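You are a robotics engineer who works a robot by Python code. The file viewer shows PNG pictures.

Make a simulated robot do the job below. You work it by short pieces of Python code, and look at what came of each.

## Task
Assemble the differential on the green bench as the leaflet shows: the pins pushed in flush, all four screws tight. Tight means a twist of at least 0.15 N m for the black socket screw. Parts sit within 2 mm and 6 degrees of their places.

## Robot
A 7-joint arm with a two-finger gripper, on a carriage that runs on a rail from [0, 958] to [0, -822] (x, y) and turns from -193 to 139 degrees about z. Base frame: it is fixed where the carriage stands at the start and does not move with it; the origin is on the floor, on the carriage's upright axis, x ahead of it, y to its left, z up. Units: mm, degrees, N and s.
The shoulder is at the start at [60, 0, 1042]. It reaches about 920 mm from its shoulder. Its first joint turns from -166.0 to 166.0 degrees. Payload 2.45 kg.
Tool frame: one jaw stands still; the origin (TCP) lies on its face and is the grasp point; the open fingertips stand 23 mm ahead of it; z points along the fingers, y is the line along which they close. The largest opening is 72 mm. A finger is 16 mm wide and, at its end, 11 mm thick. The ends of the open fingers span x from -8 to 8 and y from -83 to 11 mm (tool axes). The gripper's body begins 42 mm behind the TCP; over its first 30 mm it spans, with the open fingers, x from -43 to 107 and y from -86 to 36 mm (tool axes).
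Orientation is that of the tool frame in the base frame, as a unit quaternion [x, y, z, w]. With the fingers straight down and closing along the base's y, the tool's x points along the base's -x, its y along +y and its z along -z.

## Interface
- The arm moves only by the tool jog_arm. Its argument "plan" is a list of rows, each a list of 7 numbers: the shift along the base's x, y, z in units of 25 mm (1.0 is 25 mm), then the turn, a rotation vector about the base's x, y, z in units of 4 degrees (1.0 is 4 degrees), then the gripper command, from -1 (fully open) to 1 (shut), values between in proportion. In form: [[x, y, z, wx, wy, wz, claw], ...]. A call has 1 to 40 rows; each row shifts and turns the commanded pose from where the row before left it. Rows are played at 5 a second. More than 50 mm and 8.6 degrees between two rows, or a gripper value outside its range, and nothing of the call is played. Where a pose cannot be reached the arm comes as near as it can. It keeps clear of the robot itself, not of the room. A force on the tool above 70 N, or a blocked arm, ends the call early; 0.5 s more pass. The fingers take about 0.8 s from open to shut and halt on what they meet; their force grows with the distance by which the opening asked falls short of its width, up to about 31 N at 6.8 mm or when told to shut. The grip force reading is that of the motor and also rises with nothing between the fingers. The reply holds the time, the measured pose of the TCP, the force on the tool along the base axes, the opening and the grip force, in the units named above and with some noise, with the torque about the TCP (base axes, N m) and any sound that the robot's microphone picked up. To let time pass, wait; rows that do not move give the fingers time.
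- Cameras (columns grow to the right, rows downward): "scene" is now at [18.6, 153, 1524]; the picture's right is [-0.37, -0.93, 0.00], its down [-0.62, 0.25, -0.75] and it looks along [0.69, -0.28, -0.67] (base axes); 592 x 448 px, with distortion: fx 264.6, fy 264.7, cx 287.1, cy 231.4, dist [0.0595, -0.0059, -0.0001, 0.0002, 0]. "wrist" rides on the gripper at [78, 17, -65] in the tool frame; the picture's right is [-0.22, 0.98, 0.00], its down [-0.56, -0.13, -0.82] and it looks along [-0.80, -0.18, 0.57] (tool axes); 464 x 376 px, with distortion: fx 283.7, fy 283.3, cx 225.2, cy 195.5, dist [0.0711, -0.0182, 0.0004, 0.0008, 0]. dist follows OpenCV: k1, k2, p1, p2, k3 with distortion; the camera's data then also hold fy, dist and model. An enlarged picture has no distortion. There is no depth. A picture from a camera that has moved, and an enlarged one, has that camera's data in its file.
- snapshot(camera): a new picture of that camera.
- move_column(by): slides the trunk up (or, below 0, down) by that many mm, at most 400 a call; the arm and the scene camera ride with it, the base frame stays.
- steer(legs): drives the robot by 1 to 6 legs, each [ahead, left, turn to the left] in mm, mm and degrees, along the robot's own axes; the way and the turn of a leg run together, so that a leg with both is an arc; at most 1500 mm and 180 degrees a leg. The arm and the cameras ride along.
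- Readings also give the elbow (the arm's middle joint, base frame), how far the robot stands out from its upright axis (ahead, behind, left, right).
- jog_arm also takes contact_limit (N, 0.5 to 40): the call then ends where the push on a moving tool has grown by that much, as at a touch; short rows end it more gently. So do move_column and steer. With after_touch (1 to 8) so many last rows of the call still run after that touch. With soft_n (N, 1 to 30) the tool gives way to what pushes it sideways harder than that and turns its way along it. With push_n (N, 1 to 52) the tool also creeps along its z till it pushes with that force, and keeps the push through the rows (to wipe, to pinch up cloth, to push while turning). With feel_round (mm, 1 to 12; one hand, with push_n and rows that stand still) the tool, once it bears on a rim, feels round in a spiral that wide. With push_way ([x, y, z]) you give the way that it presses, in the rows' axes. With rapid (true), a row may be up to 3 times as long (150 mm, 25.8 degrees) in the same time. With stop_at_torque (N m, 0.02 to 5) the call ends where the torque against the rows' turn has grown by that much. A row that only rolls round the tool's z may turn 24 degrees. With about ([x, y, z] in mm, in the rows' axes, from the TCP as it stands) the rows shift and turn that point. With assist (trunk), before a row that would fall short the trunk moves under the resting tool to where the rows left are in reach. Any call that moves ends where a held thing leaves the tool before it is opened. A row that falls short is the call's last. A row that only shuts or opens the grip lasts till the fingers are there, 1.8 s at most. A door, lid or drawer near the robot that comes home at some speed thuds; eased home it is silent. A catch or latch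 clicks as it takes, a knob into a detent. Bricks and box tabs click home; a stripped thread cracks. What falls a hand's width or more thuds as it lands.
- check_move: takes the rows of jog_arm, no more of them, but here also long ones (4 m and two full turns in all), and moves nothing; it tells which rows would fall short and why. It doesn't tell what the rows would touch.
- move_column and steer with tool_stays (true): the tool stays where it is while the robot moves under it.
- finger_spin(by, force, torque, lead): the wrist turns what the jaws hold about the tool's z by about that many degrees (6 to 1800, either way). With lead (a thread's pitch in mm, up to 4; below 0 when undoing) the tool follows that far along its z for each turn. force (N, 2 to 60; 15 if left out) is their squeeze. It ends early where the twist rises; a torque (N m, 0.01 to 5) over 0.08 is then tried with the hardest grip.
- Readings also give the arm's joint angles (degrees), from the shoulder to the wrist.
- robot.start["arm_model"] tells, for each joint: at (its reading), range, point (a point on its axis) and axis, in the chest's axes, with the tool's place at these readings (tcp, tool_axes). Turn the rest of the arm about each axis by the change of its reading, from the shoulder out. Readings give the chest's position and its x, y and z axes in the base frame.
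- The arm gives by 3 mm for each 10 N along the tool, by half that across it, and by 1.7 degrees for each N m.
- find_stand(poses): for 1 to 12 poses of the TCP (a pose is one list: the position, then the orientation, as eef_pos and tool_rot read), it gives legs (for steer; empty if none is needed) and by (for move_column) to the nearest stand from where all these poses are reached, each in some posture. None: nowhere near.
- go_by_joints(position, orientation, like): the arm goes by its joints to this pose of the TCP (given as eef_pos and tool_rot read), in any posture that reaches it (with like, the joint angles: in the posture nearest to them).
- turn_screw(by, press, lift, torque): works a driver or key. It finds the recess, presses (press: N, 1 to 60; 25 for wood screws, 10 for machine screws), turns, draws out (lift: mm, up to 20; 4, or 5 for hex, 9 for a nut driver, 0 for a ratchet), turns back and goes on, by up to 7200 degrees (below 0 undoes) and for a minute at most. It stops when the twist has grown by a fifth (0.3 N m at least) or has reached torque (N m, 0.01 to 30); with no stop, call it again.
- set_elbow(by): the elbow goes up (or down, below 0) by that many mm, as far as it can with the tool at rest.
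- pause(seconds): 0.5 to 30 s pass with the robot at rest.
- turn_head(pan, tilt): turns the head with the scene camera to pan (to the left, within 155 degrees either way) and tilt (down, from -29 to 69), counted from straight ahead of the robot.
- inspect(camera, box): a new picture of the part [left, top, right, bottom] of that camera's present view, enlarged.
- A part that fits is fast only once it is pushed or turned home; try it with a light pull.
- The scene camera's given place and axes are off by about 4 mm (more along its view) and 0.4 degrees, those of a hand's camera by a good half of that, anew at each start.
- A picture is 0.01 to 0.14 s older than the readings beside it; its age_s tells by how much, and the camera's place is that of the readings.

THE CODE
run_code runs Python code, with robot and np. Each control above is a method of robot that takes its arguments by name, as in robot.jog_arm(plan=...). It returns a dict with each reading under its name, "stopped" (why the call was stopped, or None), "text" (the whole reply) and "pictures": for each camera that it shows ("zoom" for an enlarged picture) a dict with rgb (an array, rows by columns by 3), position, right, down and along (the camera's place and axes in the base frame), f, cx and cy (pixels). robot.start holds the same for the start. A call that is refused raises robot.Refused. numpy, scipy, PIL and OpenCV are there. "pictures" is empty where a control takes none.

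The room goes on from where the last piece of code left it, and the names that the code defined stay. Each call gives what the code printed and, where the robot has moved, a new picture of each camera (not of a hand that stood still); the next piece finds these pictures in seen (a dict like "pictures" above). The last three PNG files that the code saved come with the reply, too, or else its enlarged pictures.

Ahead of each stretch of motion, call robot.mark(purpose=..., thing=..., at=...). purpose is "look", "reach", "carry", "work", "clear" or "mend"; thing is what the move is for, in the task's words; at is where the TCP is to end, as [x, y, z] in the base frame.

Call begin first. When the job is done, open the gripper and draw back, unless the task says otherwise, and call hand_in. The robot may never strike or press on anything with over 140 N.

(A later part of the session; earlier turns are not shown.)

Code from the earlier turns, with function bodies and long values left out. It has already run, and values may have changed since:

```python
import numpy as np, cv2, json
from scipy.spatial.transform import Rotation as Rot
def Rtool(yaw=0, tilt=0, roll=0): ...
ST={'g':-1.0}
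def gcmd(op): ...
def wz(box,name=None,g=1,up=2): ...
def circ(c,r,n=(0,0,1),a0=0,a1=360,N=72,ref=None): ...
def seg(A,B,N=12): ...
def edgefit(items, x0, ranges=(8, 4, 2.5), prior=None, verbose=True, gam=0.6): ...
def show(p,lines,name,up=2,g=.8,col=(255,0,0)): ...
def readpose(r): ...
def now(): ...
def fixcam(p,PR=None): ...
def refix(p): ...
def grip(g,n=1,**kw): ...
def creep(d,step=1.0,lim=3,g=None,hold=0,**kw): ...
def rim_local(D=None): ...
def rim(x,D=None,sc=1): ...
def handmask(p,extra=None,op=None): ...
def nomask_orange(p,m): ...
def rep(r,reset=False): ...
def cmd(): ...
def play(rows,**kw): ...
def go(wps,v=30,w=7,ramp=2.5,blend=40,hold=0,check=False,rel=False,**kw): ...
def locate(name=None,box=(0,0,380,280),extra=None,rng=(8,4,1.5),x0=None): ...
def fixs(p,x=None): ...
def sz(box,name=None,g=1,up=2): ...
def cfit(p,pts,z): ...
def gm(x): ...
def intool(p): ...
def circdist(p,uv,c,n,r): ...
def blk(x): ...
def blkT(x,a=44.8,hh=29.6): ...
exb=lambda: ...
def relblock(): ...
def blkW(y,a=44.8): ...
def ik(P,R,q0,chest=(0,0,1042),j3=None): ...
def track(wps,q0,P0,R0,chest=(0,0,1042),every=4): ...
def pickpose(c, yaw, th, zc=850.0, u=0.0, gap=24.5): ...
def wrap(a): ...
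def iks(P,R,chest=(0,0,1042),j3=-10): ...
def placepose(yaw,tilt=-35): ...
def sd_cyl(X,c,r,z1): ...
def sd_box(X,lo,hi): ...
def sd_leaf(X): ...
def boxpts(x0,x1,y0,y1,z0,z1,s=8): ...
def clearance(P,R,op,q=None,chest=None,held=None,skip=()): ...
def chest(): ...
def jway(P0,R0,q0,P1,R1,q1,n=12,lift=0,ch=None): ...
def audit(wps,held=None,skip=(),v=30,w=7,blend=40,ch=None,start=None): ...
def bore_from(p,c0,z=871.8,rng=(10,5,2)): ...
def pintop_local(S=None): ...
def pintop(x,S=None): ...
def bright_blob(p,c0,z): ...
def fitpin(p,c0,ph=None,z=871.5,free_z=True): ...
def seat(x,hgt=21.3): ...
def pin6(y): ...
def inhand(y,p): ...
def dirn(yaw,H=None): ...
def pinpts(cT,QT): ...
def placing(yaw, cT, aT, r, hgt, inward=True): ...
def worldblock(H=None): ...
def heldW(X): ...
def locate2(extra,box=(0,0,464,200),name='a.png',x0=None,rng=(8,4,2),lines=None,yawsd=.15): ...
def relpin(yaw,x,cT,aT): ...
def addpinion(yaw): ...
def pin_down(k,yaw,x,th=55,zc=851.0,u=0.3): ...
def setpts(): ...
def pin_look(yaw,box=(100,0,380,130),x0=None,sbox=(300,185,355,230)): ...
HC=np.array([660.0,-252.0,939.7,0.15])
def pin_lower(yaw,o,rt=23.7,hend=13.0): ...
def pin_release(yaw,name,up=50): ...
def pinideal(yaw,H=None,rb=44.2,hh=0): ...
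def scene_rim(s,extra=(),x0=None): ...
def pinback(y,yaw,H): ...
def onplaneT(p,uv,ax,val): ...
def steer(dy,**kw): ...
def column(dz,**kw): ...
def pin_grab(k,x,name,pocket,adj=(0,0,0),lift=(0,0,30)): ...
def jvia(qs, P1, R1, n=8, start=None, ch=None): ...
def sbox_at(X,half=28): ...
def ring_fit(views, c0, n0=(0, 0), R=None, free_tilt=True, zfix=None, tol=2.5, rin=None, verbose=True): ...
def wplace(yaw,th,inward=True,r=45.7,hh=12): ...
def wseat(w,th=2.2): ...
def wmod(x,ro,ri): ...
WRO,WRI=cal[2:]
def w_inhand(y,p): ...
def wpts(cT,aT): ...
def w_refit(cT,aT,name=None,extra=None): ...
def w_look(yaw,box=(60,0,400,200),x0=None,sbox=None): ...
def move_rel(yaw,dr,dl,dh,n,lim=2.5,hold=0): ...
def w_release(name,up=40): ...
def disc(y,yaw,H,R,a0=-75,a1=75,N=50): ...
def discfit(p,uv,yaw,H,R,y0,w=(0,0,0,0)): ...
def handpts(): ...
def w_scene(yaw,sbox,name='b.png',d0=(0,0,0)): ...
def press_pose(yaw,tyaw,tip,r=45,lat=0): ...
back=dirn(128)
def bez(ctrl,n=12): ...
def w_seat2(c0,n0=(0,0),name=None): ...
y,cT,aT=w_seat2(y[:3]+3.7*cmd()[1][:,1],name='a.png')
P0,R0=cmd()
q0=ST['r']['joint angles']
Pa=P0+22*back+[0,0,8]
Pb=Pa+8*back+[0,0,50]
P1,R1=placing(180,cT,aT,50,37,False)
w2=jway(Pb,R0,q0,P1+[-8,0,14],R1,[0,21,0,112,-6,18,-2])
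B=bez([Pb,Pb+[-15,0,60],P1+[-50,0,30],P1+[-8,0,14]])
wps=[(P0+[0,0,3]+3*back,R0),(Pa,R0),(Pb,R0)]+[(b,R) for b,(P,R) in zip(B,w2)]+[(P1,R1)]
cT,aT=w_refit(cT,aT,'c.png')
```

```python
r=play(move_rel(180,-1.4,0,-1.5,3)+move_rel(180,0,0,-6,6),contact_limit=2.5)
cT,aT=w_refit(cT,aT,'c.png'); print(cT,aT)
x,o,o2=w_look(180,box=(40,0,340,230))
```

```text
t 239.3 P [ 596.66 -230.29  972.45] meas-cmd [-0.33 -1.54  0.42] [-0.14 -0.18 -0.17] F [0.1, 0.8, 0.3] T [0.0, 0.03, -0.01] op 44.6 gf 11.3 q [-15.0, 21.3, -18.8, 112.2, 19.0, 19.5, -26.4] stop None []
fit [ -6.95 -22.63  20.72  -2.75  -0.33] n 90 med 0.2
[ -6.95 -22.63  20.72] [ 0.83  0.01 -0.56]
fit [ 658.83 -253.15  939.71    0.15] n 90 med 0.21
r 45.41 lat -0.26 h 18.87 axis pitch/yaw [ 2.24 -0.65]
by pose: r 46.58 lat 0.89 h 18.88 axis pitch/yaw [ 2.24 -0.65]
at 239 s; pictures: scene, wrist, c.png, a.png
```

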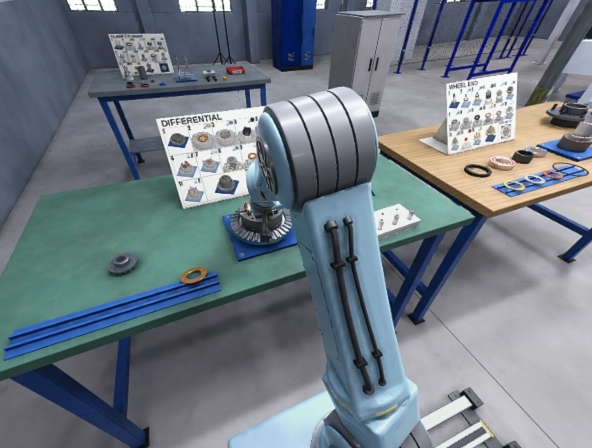

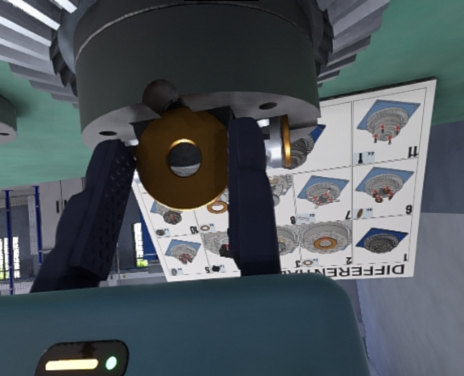

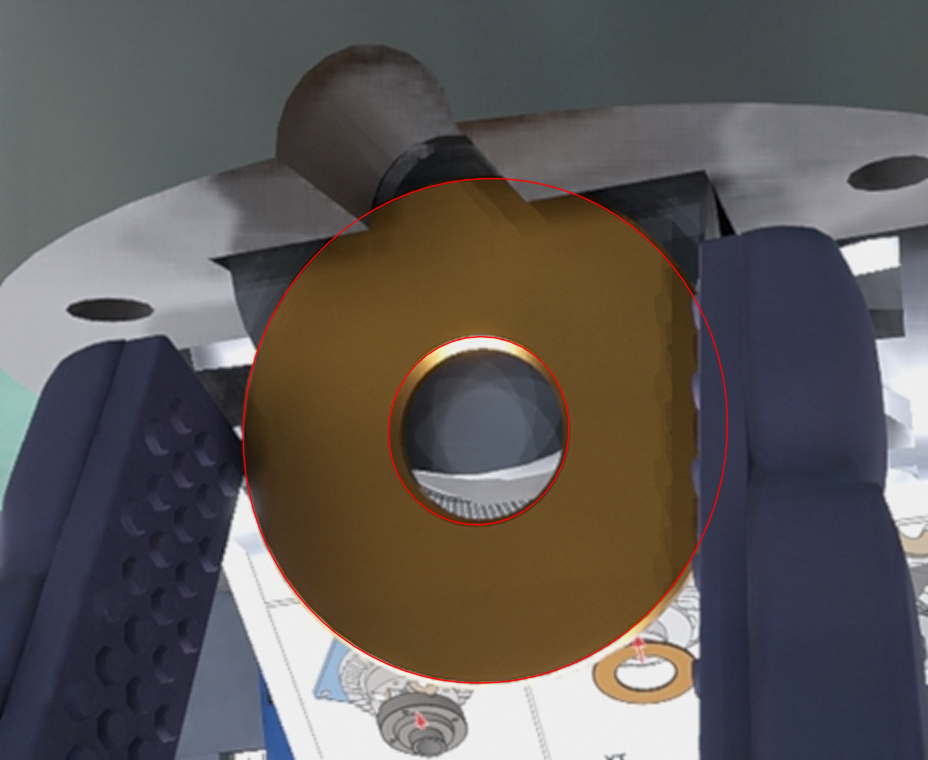

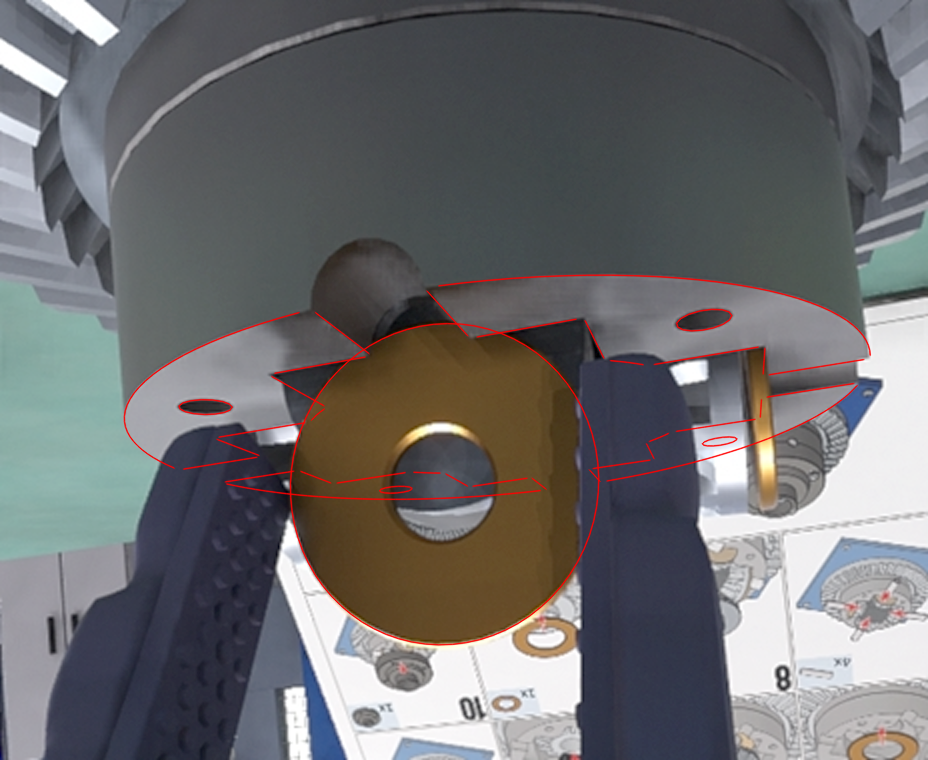

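```python
r=play(move_rel(180,0.8,0,-2,2)+move_rel(180,0.2,0,-3.5,4),contact_limit=2.5)
x,o,o2=w_look(180,box=(40,0,340,230))
```

```text
t 241.3 P [ 596.56 -230.39  968.07] meas-cmd [ 0.68 -1.1   1.39] [-0.12 -0.22 -0.04] F [0.3, 0.6, 1.0] T [-0.02, 0.0, 0.02] op 44.6 gf 11.0 q [-14.1, 21.5, -18.0, 112.6, 19.7, 18.6, -26.9] stop stopped in row 6: the force on the tool changed by as much as was asked; the commanded pose now lies on the row's line, as far along as the tool got []
fit [ 658.73 -252.15  939.44    0.15] n 72 med 0.21
r 45.35 lat 0.82 h 14.78 axis pitch/yaw [ 2.17 -0.55]
by pose: r 46.62 lat 0.96 h 14.52 axis pitch/yaw [ 2.17 -0.55]
at 241 s; pictures: scene, wrist, a.png
```

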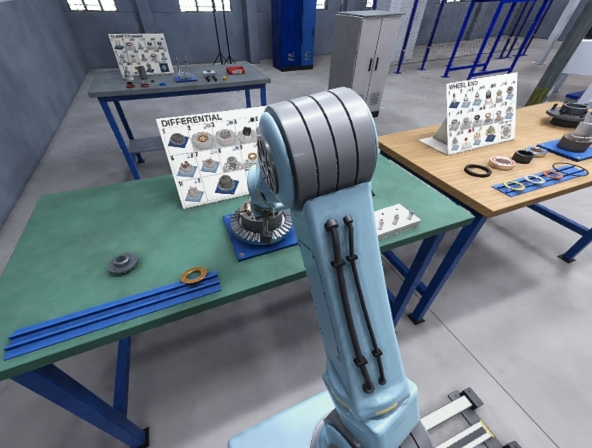

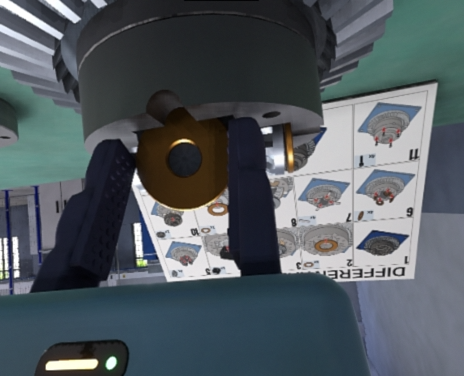

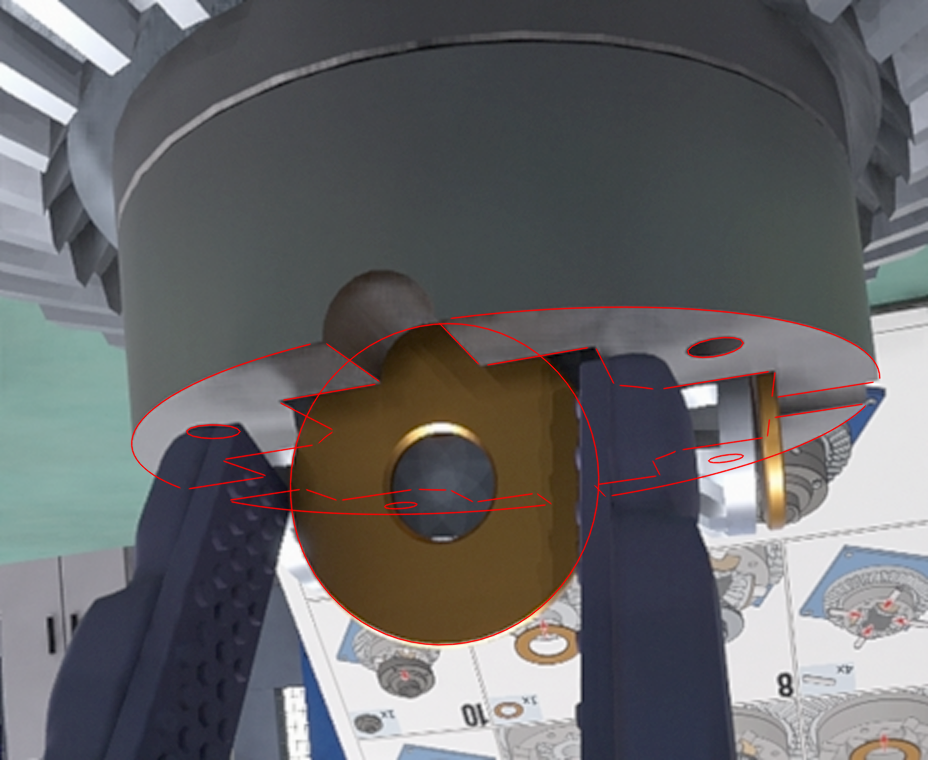

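```python
Pq,Rq=press_pose(180,0,44,r=46)
robot.mark(purpose='clear',thing='small washer',at=Pq.round().tolist())
r=grip(gcmd(52)); P,R=cmd()
Rm=Rtool(0,-16)
wps=[(P+2*R[:,1]+[0,0,5],R),(P+3*R[:,1]+[0,0,22],R),(np.r_[(P[0]+Pq[0])/2,P[1]+2,Pq[2]+8],Rm,gcmd(48)),(Pq+[0,6,9],Rq,gcmd(14)),(Pq,Rq,gcmd(0))]
qe=audit(wps,v=14,w=6,blend=6)
r=go(wps,v=14,w=6,blend=6,hold=1)
print('tip h',now()[0][2]-23-HC[2], 'r',(now()[0]-HC[:3])@dirn(180))
p=wz([100,0,340,190],'a.png',.7)
```

```text
t 242.0 P [ 596.64 -230.11  967.63] meas-cmd [ 0.1   0.35 -0.54] [0.19 0.39 0.05] F [1.6, -0.2, 0.2] T [0.01, 0.02, -0.01] op 51.5 gf 0.1 q [-14.1, 21.6, -18.0, 112.4, 19.6, 19.2, -27.0] stop None ['mean force: [-0.01, 0.14, 0.37]']
11 rows; maxstep [ 1.  3.  0.  5.  7. 11.  3.] ikerr 0.0 minJ6 19.0 end [ -9.  32. -18.  82. -13.  80. -33.] 
 {'finger': ('set-180', 3.8, 0), 'body': ('set-180', 57.7, 0), 'wrist': ('set-180', 97.3, 0), 'arm': ('set-180', 136.5, 0)}
every row is in reach
t 244.5 P [ 613.85 -251.02 1006.88] meas-cmd [-0.19  1.38  0.23] [-0.01  0.34 -0.02] F [0.8, -1.0, 0.1] T [0.04, -0.01, 0.0] op 0.0 gf 22.8 q [-13.0, 32.8, -24.5, 81.8, -9.3, 81.3, -36.2] stop None []
tip h 44.1847368797047 r 46.152048478239955
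at 245 s; pictures: scene, wrist, a.png
```

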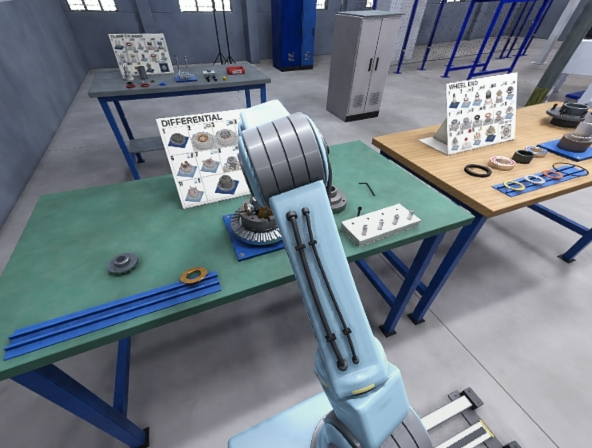

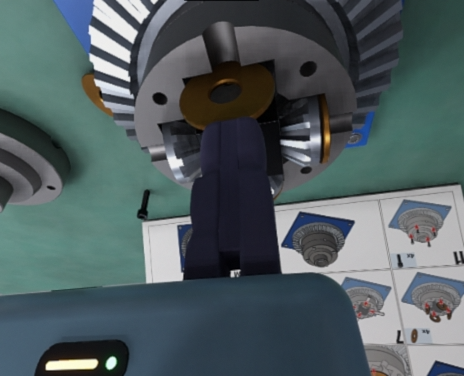

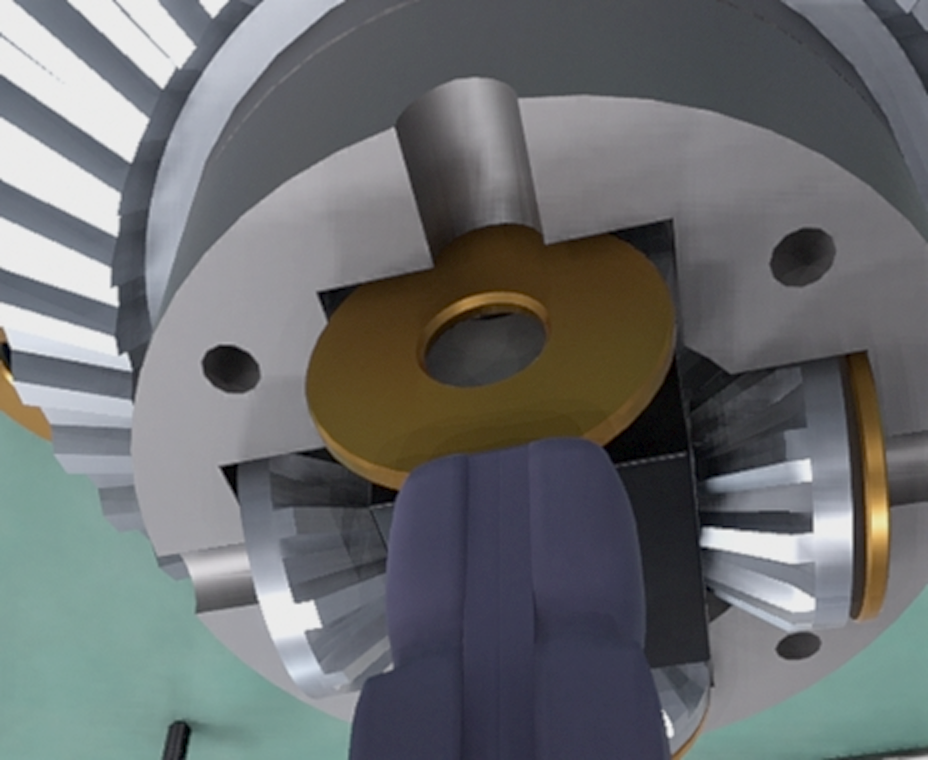

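```python
robot.mark(purpose='work',thing='small washer',at=press_pose(180,0,22.3)[0].round().tolist())
r=play(move_rel(180,0,0,-8,3)+move_rel(180,0.5,0,-13,8)+move_rel(180,0,0,-2,3),contact_limit=12)
print('tip h',now()[0][2]-23-HC[2], 'r',(now()[0]-HC[:3])@dirn(180))
p=wz([100,0,340,190],'a.png',.7)
```

```text
t 247.6 P [ 613.13 -251.66  985.15] meas-cmd [-0.43  0.32  1.77] [ 0.01  0.11 -0.02] F [1.4, -0.7, 5.3] T [-0.01, -0.02, 0.02] op 0.0 gf 24.5 q [-12.8, 33.6, -24.1, 84.4, -7.2, 76.9, -35.2] stop None []
tip h 22.454169528193006 r 46.8703268382303
at 248 s; pictures: scene, wrist, a.png
```

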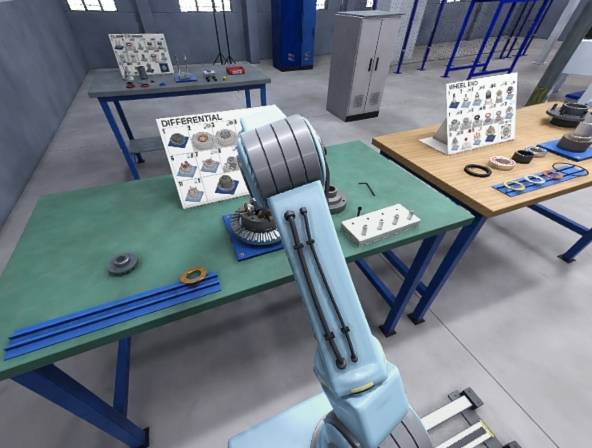

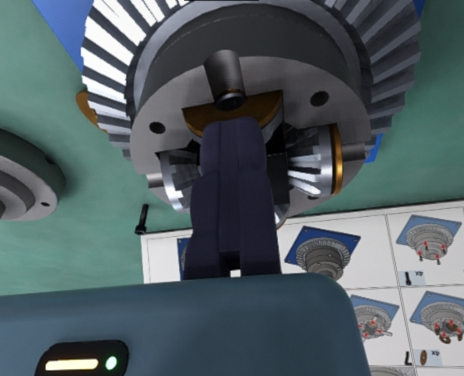

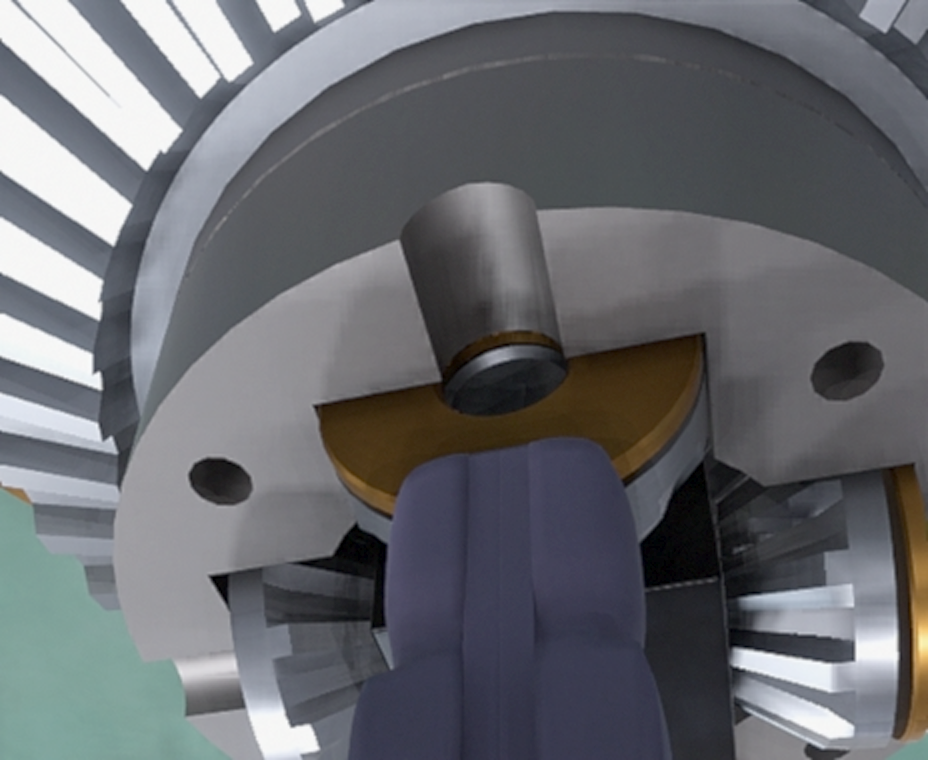

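```python
c4=np.array([664,-369,860.2]); n4=np.array([0,-np.sin(np.radians(22)),np.cos(np.radians(22))]); ch=chest()
def w4pose(c,n,xoff=-2.5,zt=19.0,gap=25.5,tilt=0):
    yaw=np.degrees(np.arctan2(-n[1],-n[0])); R=Rtool(yaw,tilt); return c-1.1*n-R@np.array([xoff,-gap,zt]),R
Pp,Rp=w4pose(c4,n4); q,e=ik(Pp,Rp,[15,45,-20,70,0,80,-125],ch); print(Pp,q.round(0),e,clearance(Pp,Rp,56,q,ch))
c_=Rp.T@(c4-Pp); c_[1]=-22.4; a_=Rp.T@n4
for lean in (0,5,10):
    P1,R1=placing(-90,c_,Rot.from_euler('y',-lean,degrees=True).apply(a_),46,15,False)
    q1,e=ik(P1,R1,[25,45,-10,80,20,100,-160],ch); print(lean,(R1@a_).round(2),P1,q1.round(0),round(e,1),clearance(P1,R1,44.5,q1,ch))
P0,R0=cmd(); Pa=P0+[0,0,25]; Ph=Pp+[0,-3,35]
B=bez([Pa,Pa+[0,-70,25],Ph+[0,-25,100],Ph]); sl=lambda A,B_,s:Rot.from_rotvec(Rot.from_matrix(B_@A.T).as_rotvec()*s).as_matrix()@A
wps=[(Pa,R0,gcmd(10))]+[(b,sl(R0,Rp,min(1,(i+1)/10)),gcmd(min(56,20+8*i))) for i,b in enumerate(B)]
qe=audit(wps,v=26,w=8,blend=20)
```

```text
[ 638.5  -371.09  878.18] [   2.   45.  -20.   82.   -1.   66. -134.] 1.163146558271097e-05 {'finger': ('plate', 2.1), 'body': ('case', 10.4), 'wrist': ('set-90', 37.0), 'arm': ('set-90', 60.7)}
0 [ 0. -1.  0.] [ 637.77 -315.51  959.5 ] [  18.   52.  -10.   73.   20.  125. -176.] 0.0 {'finger': ('set-90', 0.1), 'body': ('bench', 29.8), 'wrist': ('cover', 52.5), 'arm': ('cover', 56.5)}
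5 [ 0.   -1.    0.09] [ 637.76 -315.03  961.  ] [  18.   50.  -10.   73.   20.  120. -173.] 0.0 {'finger': ('set-90', 0.1), 'body': ('bench', 39.3), 'wrist': ('cover', 68.4), 'arm': ('cover', 72.4)}
10 [ 0.   -0.98  0.17] [ 637.76 -314.41  962.46] [  17.   49.  -10.   73.   19.  115. -169.] 0.0 {'finger': ('set-90', 0.1), 'body': ('bench', 49.3), 'wrist': ('cover', 84.3), 'arm': ('cover', 88.3)}
17 rows; maxstep [2. 1. 0. 2. 2. 3. 9.] ikerr 0.0 minJ6 72.0 end [   0.   44.  -24.   79.   -1.   72. -137.] 
 {'finger': ('set-180', 3.9, 0), 'body': ('case', 27.0, 16), 'wrist': ('set-90', 61.9, 16), 'arm': ('set-90', 91.6, 16)}
every row is in reach
at 248 s; pictures: scene, wrist
```

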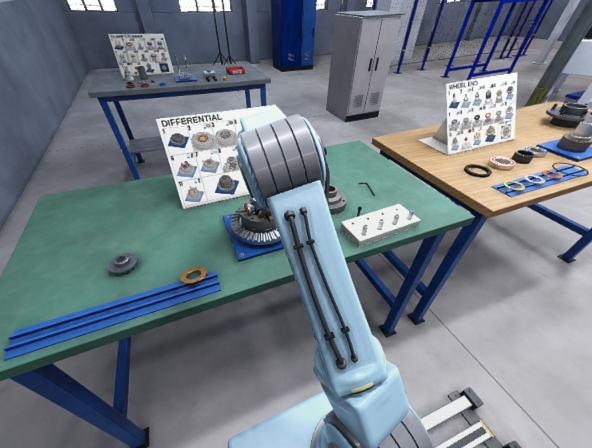

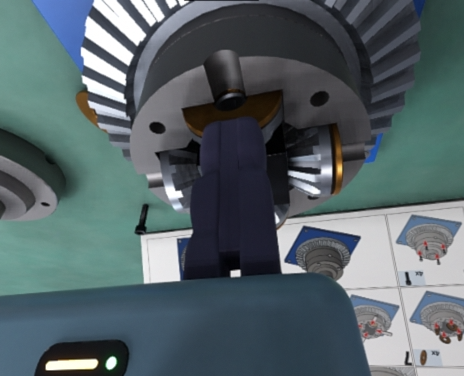

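```python
robot.mark(purpose='reach',thing='small washer',at=Pp.round().tolist())
r=go(wps,v=26,w=8,blend=20,hold=1)
p=wz([60,10,320,220]); p['mask']=handmask(p)
y=edgefit([(p,lambda x:wmod(x,WRO,WRI))],np.r_[c4,0,-22],(16,8,4,2)); show(p,wmod(y,WRO,WRI)+[seg([552,-361,860.5],[768,-361,860.5],30)],'a.png',g=.7)
s=sz(sbox_at(c4+[0,20,30],34),'b.png',.7)
```

```text
t 251.5 P [ 637.91 -373.26  912.19] meas-cmd [-0.74  1.04 -1.24] [-0.02  0.15 -0.15] F [0.4, 0.0, 0.1] T [0.01, 0.04, 0.0] op 55.3 gf 0.0 q [13.1, 41.8, -1.8, 79.4, -17.7, 69.3, -123.7] stop None []
fit [ 662.77 -368.69  861.29    0.02  -24.52] n 114 med 0.01
at 252 s; pictures: scene, wrist, a.png, b.png
```

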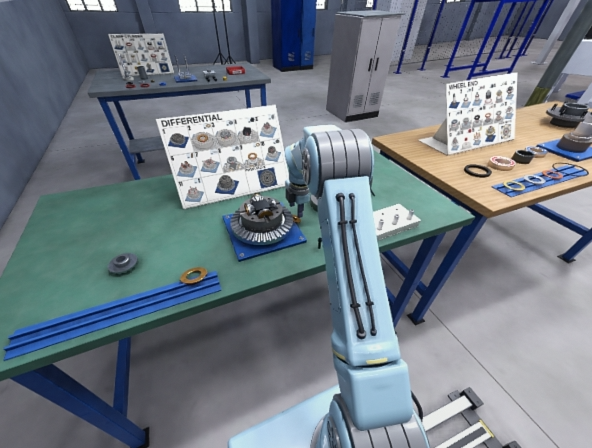

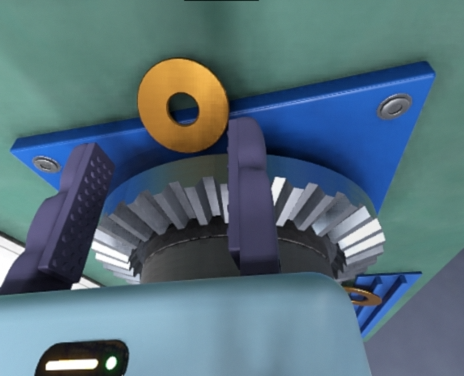

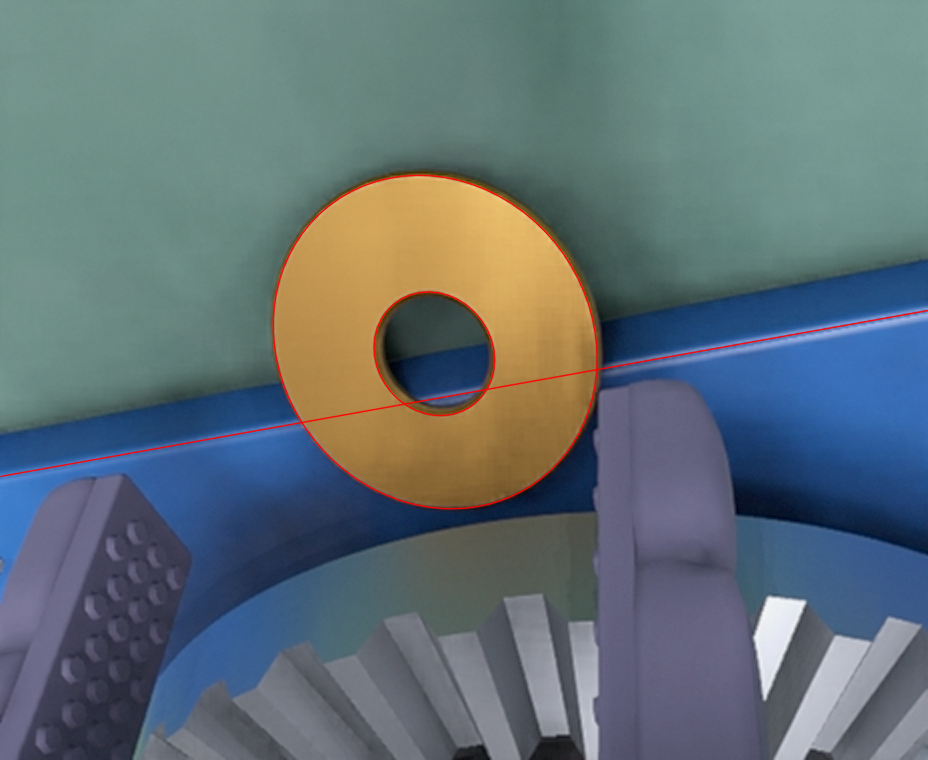

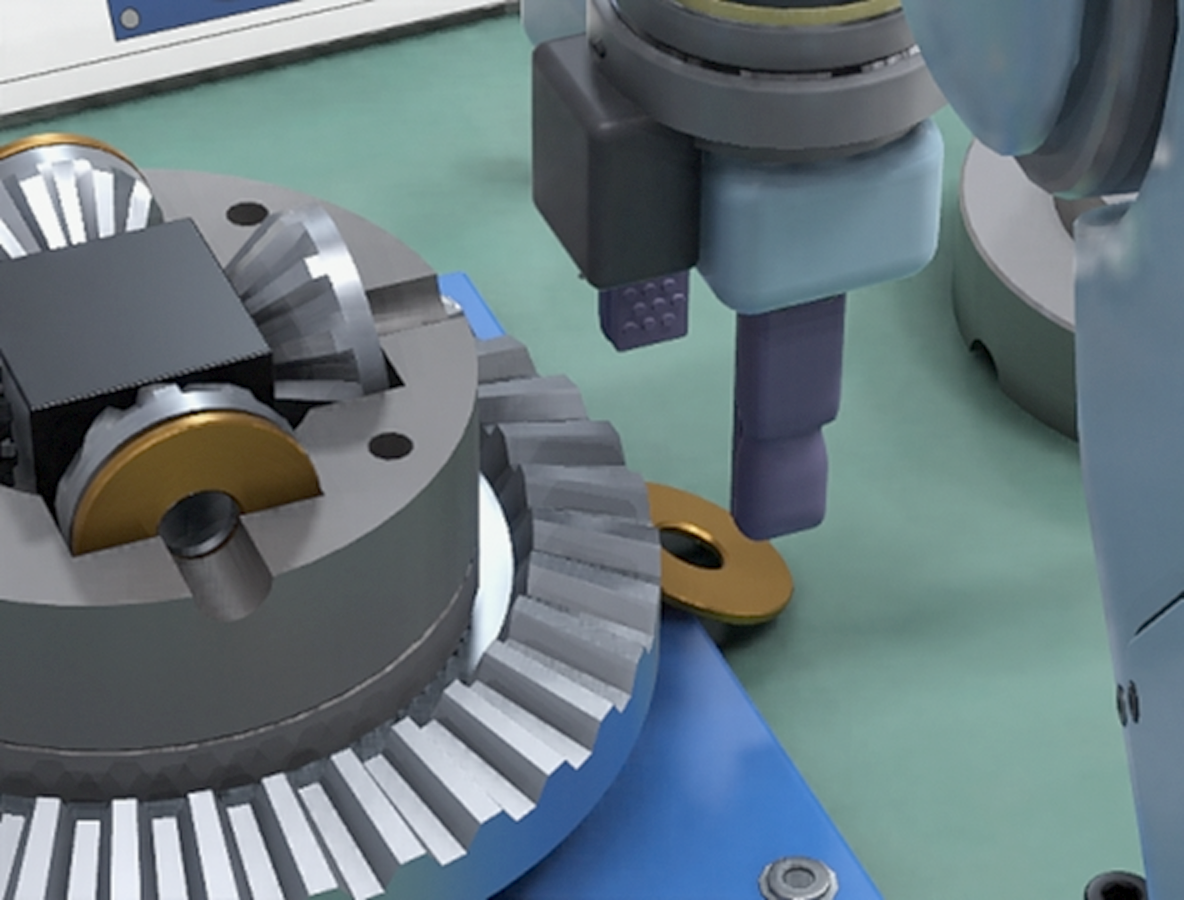

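```python
n4=np.array([np.tan(np.radians(y[3])),np.tan(np.radians(y[4])),1]); n4/=np.linalg.norm(n4); c4=y[:3]
Pp,Rp=w4pose(c4,n4,xoff=-2.8,zt=19.3,gap=24.6)
r=go([(Pp+[0,0,7],Rp)],v=9,rel=True,hold=1)
y,c_,a_=w_seat2(y[:3],y[3:],name='a.png')
```

```text
t 253.1 P [ 639.93 -371.    887.21] meas-cmd [ 1.6   0.9  -0.23] [-0.07  0.29 -0.31] F [-0.2, 0.3, -0.3] T [0.03, 0.0, -0.02] op 55.3 gf 0.0 q [13.0, 43.5, -1.5, 80.7, -16.7, 65.6, -122.2] stop None []
fit [ 663.75 -368.3   861.17   -0.08  -24.6 ] n 105 med 0.06
in tool [ -2.79 -23.88  25.97] [ 0.42  0.   -0.91] corner under top -0.59 centre behind corner -5.98
at 253 s; pictures: scene, wrist, a.png
```

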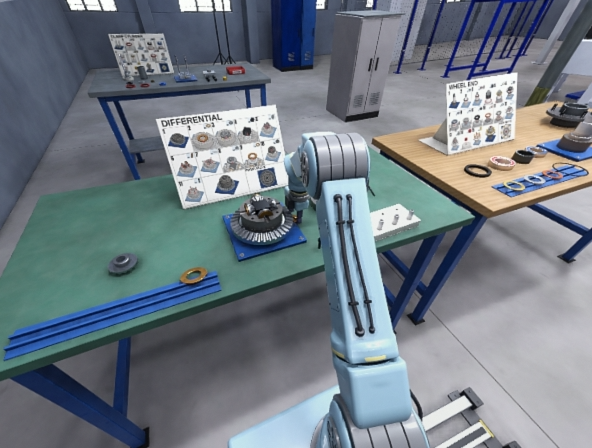

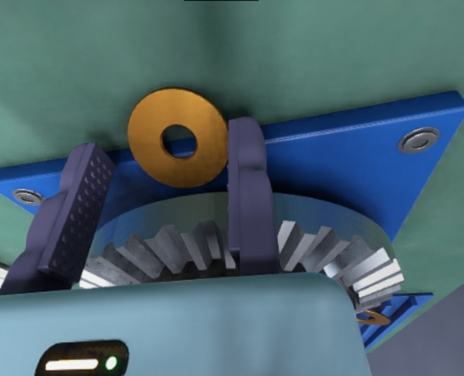

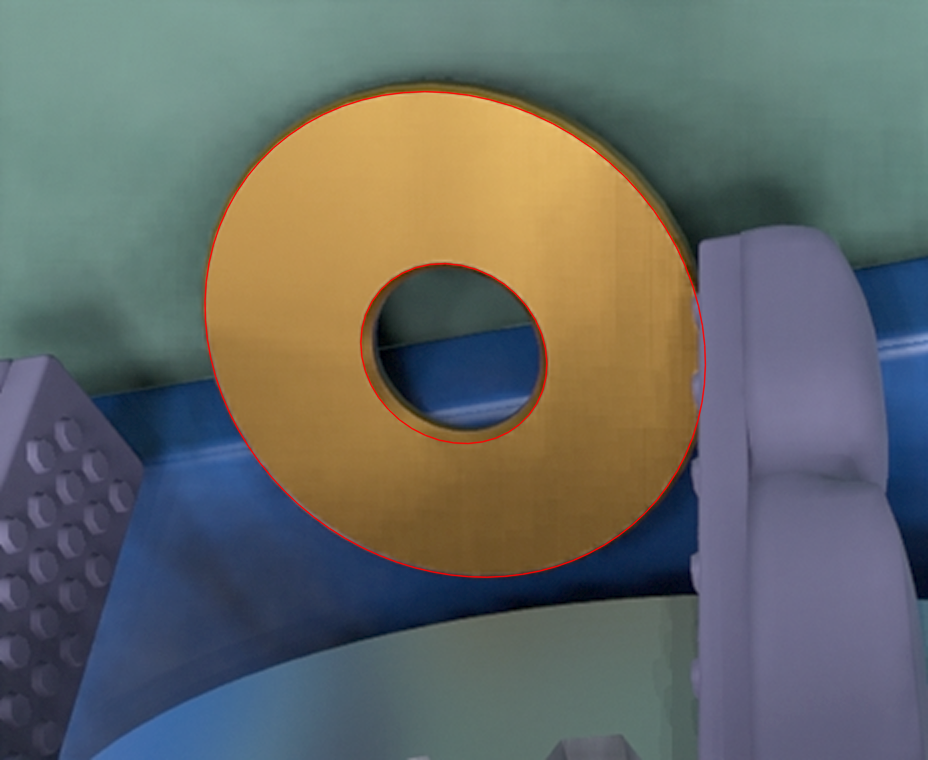

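```python
r=creep([-0.5,0,-7.2],step=1.2,lim=2.5)
y,c_,a_=w_seat2(y[:3],y[3:],name='b.png')
if c_[2]<20.5 and not r['stopped']:
    r=play([[0,0,0,0,0,0,gcmd(o)] for o in (50,48,46,44,42,42)])
    y,cT,aT=w_seat2(y[:3]+(-c_[1]-22.5)*cmd()[1][:,1],y[3:],name='a.png')
```

```text
t 254.9 P [ 637.56 -371.23  880.64] meas-cmd [-1.03  0.45  0.6 ] [-0.07  0.21 -0.28] F [1.0, -0.1, 0.3] T [-0.02, 0.01, -0.01] op 55.3 gf 0.0 q [13.1, 43.8, -1.4, 81.4, -16.3, 64.3, -121.7] stop None []
fit [ 662.74 -368.84  861.13   -0.04  -24.49] n 109 med 0.05
in tool [ -2.47 -25.2   19.45] [ 0.42  0.   -0.91] corner under top 5.49 centre behind corner -3.55
t 256.9 P [ 637.85 -371.63  881.09] meas-cmd [-0.49 -0.13  1.06] [-0.09  0.18  0.27] F [-0.2, -0.6, 0.0] T [0.0, -0.03, 0.03] op 44.5 gf 11.4 q [13.2, 43.8, -1.3, 81.5, -16.4, 64.3, -122.1] stop None ['mean force: [0.29, -0.02, 0.07]']
fit [ 660.45 -371.47  860.83   -0.04  -22.43] n 92 med 0.05
in tool [ -0.05 -22.64  20.22] [ 0.38  0.   -0.92] corner under top 5.51 centre behind corner -6.28
at 257 s; pictures: scene, wrist, b.png, a.png
```

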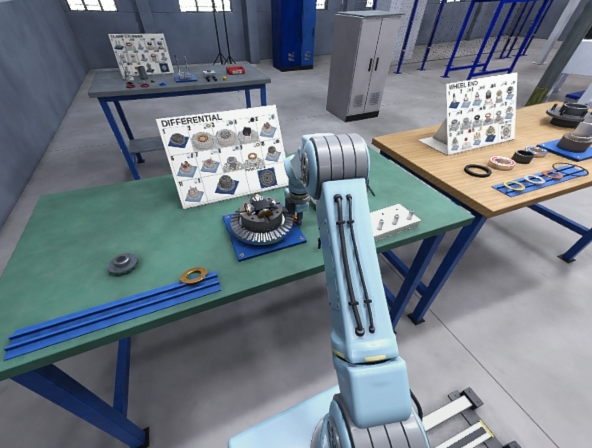

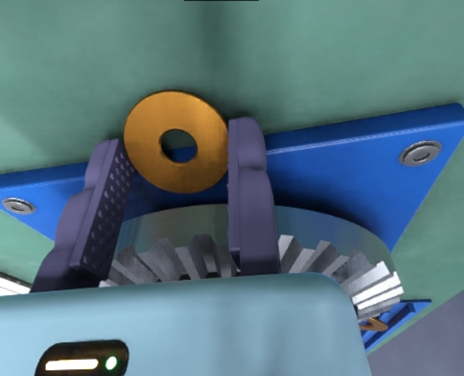

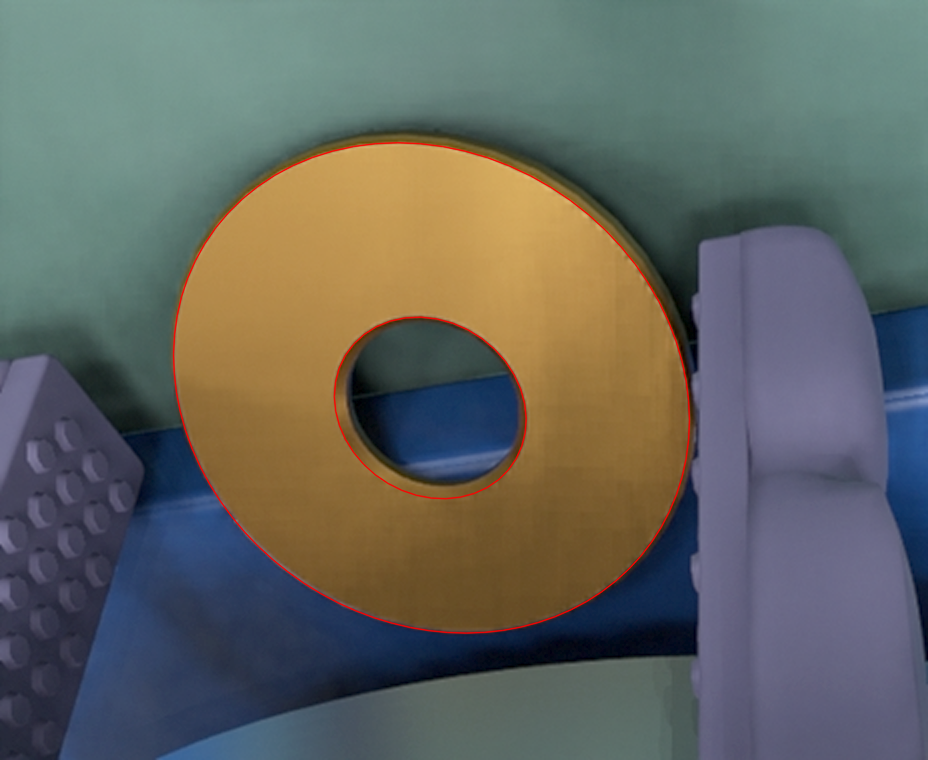

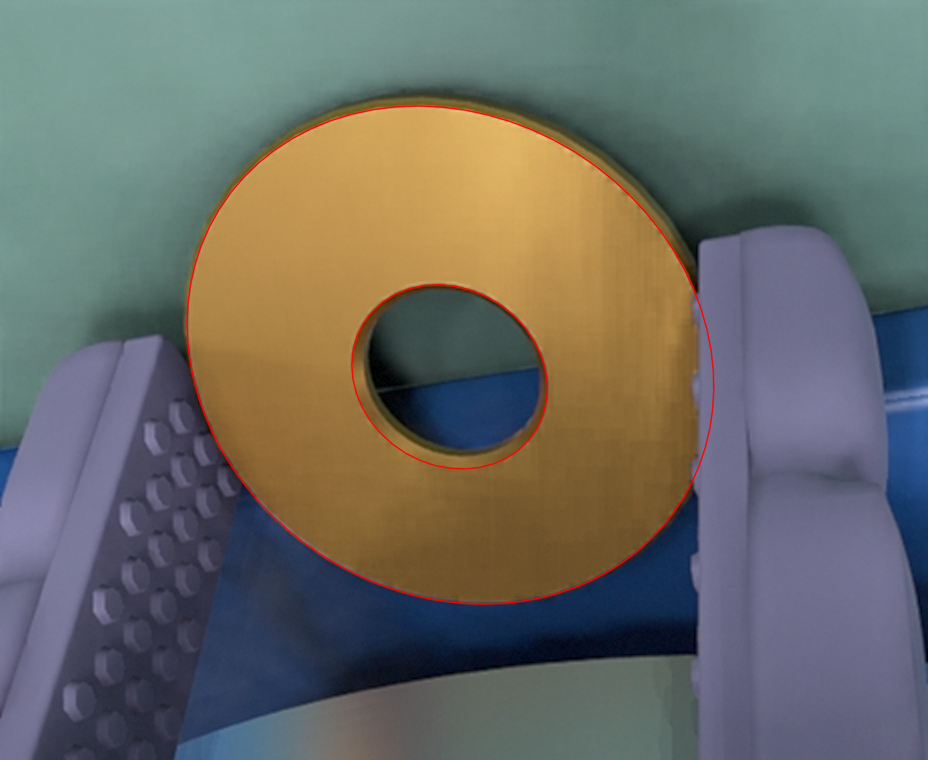

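```python
P0,R0=cmd()
lean=lambda a,d:Rot.from_euler('y',-d,degrees=True).apply(a)
P1,R1=placing(-90,cT,lean(aT,3),49.5,37,False)
Pa=P0+[0,-14,8]; Pb=Pa+[0,-4,50]
B=bez([Pb,Pb+[0,0,60],P1+[0,-40,30],P1+[0,-8,14]])
wps=[(P0+[0,-3,3],R0),(Pa,R0),(Pb,R0)]+[(b,sl(R0,R1,min(1,(i+1)/11))) for i,b in enumerate(B)]+[(P1,R1)]
qe=audit(wps,held=wpts(cT,aT),skip=('plate',),v=24,w=7,blend=12)
pts=go(wps+[(P1-[0,0,23],)],v=24,w=7,blend=12,check=True)
```

```text
16 rows; maxstep [2. 1. 0. 3. 4. 6. 6.] ikerr 0.0 minJ6 64.0 end [  23.   49.   -1.   71.   16.  119. -168.] 
 {'finger': ('bench', 10.2, 0), 'body': ('case', 14.3, 0), 'wrist': ('set-90', 43.1, 0), 'arm': ('set-90', 67.1, 0), 'held': ('ring', -2.7, 0)}
every row is in reach
17 every row is in reach
at 257 s; pictures: scene, wrist
```

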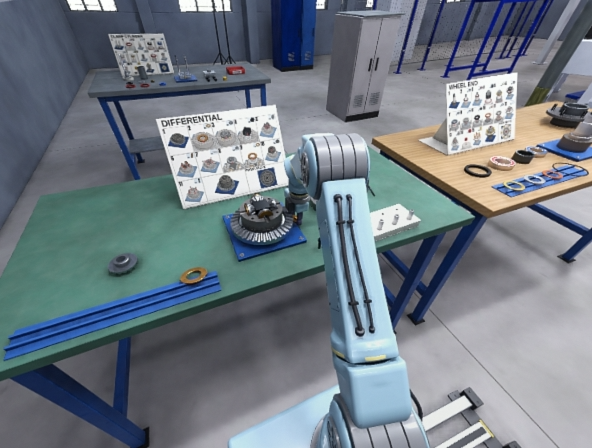

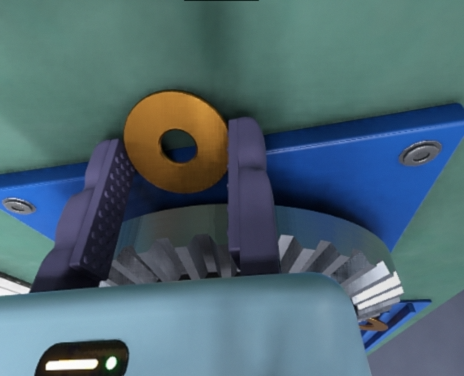

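```python
Pa=P0+[0,-15,4]; Pb=Pa+[0,-4,54]
B=bez([Pb,Pb+[0,0,60],P1+[0,-40,30],P1+[0,-8,14]])
wps=[(P0+[0,-3,1.3],R0),(Pa,R0),(Pb,R0)]+[(b,sl(R0,R1,min(1,(i+1)/11))) for i,b in enumerate(B)]+[(P1,R1)]
robot.mark(purpose='carry',thing='small washer',at=(P1+[0,3,-22]).round().tolist())
r=go(wps,v=20,w=6,blend=8,ramp=4,hold=2)
cT,aT=w_refit(cT,aT,'c.png'); print(cT,aT)
x,o,o2=w_look(-90,box=(20,0,340,250))
```

```text
t 261.4 P [ 637.06 -320.75  984.84] meas-cmd [-0.7  -1.03 -0.65] [-0.35  0.08  0.  ] F [-0.1, -0.2, -0.3] T [-0.04, 0.03, 0.01] op 44.5 gf 11.9 q [34.6, 50.2, 20.8, 70.7, 9.4, 107.0, -154.2] stop None ['mean force: [-0.03, -0.03, -0.34]']
fit [  0.69 -22.37  19.41  -1.34   1.09] n 87 med 0.27
[  0.69 -22.37  19.41] [ 0.36 -0.01 -0.93]
fit [ 660.65 -246.84  939.8     0.15] n 74 med 0.71
r 56.58 lat -1.51 h 35.92 axis pitch/yaw [4.68 1.1 ]
by pose: r 51.42 lat -0.84 h 36.02 axis pitch/yaw [4.68 1.1 ]
at 261 s; pictures: scene, wrist, c.png, a.png
```

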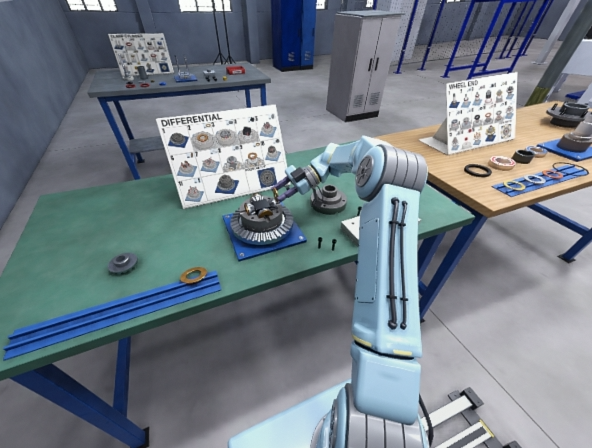

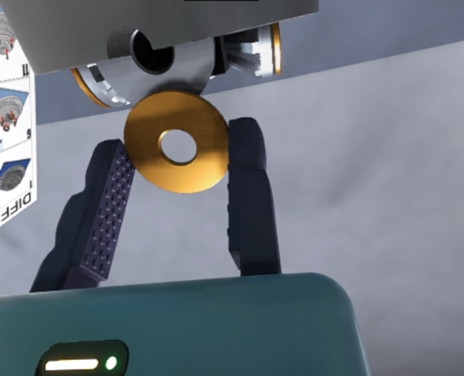

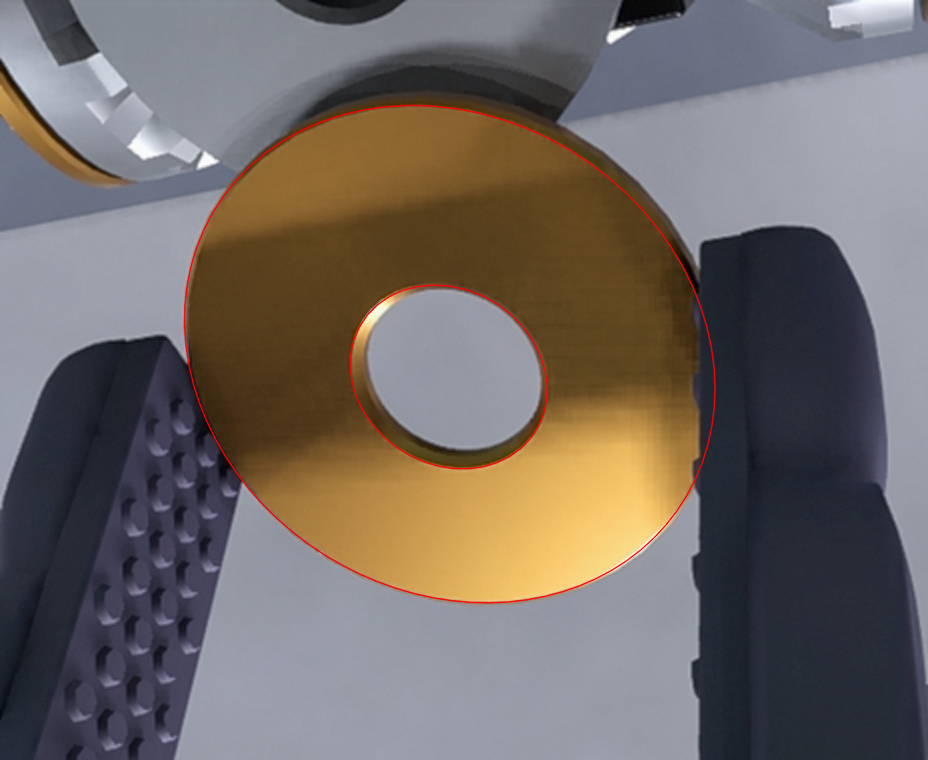

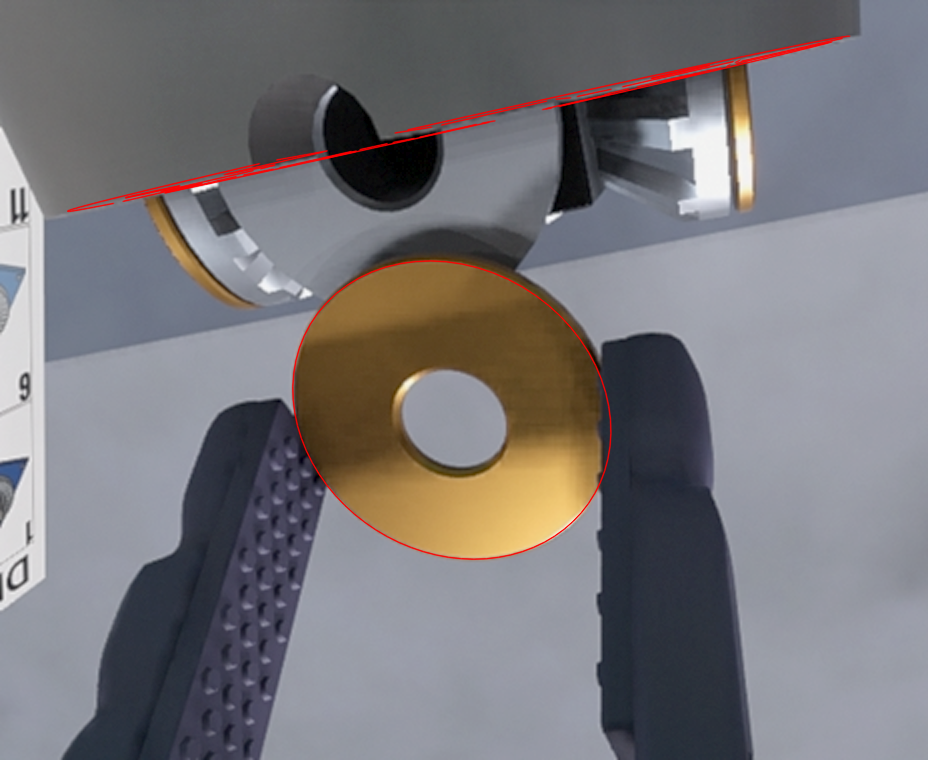

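```python
cT=np.array([-0.05,-22.64,20.22]); aT=np.array([np.sin(np.radians(22.6)),0,-np.cos(np.radians(22.6))])
relpin(-90,HC,cT,aT)
SB=sbox_at(HC[:3]+[0,-20,10],30); o3=w_scene(-90,SB)
def groove_mod(yaw,cam,x):
    d=dirn(yaw); t=np.array([-d[1],d[0],0]); c=np.array(x[:3]); a=np.radians(np.linspace(188,352,24))
    L=[c+np.outer(7.1*np.cos(a),t)+np.outer(7.1*np.sin(a),[0,0,1])+np.outer(np.sqrt(65.2**2-(7.1*np.cos(a))**2),d)]
    v=(cam-c)[:2]; D=np.linalg.norm(v); a0=np.arctan2(v[1],v[0]); b=np.arccos(65.2/D)
    for sg in(1,-1):
        e=c+65.2*np.array([np.cos(a0+sg*b),np.sin(a0+sg*b),0]); L.append(seg(e-[0,0,2],e-[0,0,22],16))
    L.append(circ(c,65.2,a0=yaw+8,a1=np.degrees(a0+b)-3,N=30)); L.append(circ(c,65.2,a1=yaw-8,a0=np.degrees(a0-b)+3,N=30))
    return L
def g_look(yaw,box=(0,0,360,170),name='a.png'):
    p=wz(box); p['mask']=handmask(p,[heldW(wpts(cT,aT))])
    x=edgefit([(p,lambda x:groove_mod(yaw,p['position'],x))],HC[:3],(12,6,2),prior=lambda x:(x-HC[:3])*.2); show(p,groove_mod(yaw,p['position'],x),name,g=.7)
    return np.array(relpin(yaw,x,cT,aT))
o=g_look(-90)
```

```text
r 50.37 lat -0.58 h 36.34 axis pitch/yaw [3.27 0.29]
fit [ 654.9  -252.05  943.99   -0.01] n 216 med 0.25
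fit [-1.05 -1.05 -0.01 -0.56] n 88 med 0.24
scene: r,lat,h [49.32 -1.63 36.32] pitch 2.7124828195258144
fit [ 660.2  -252.94  940.26] n 102 med 0.3
r 49.42 lat -0.77 h 35.78 axis pitch/yaw [3.27 0.29]
at 261 s; pictures: b.png, a.png
```

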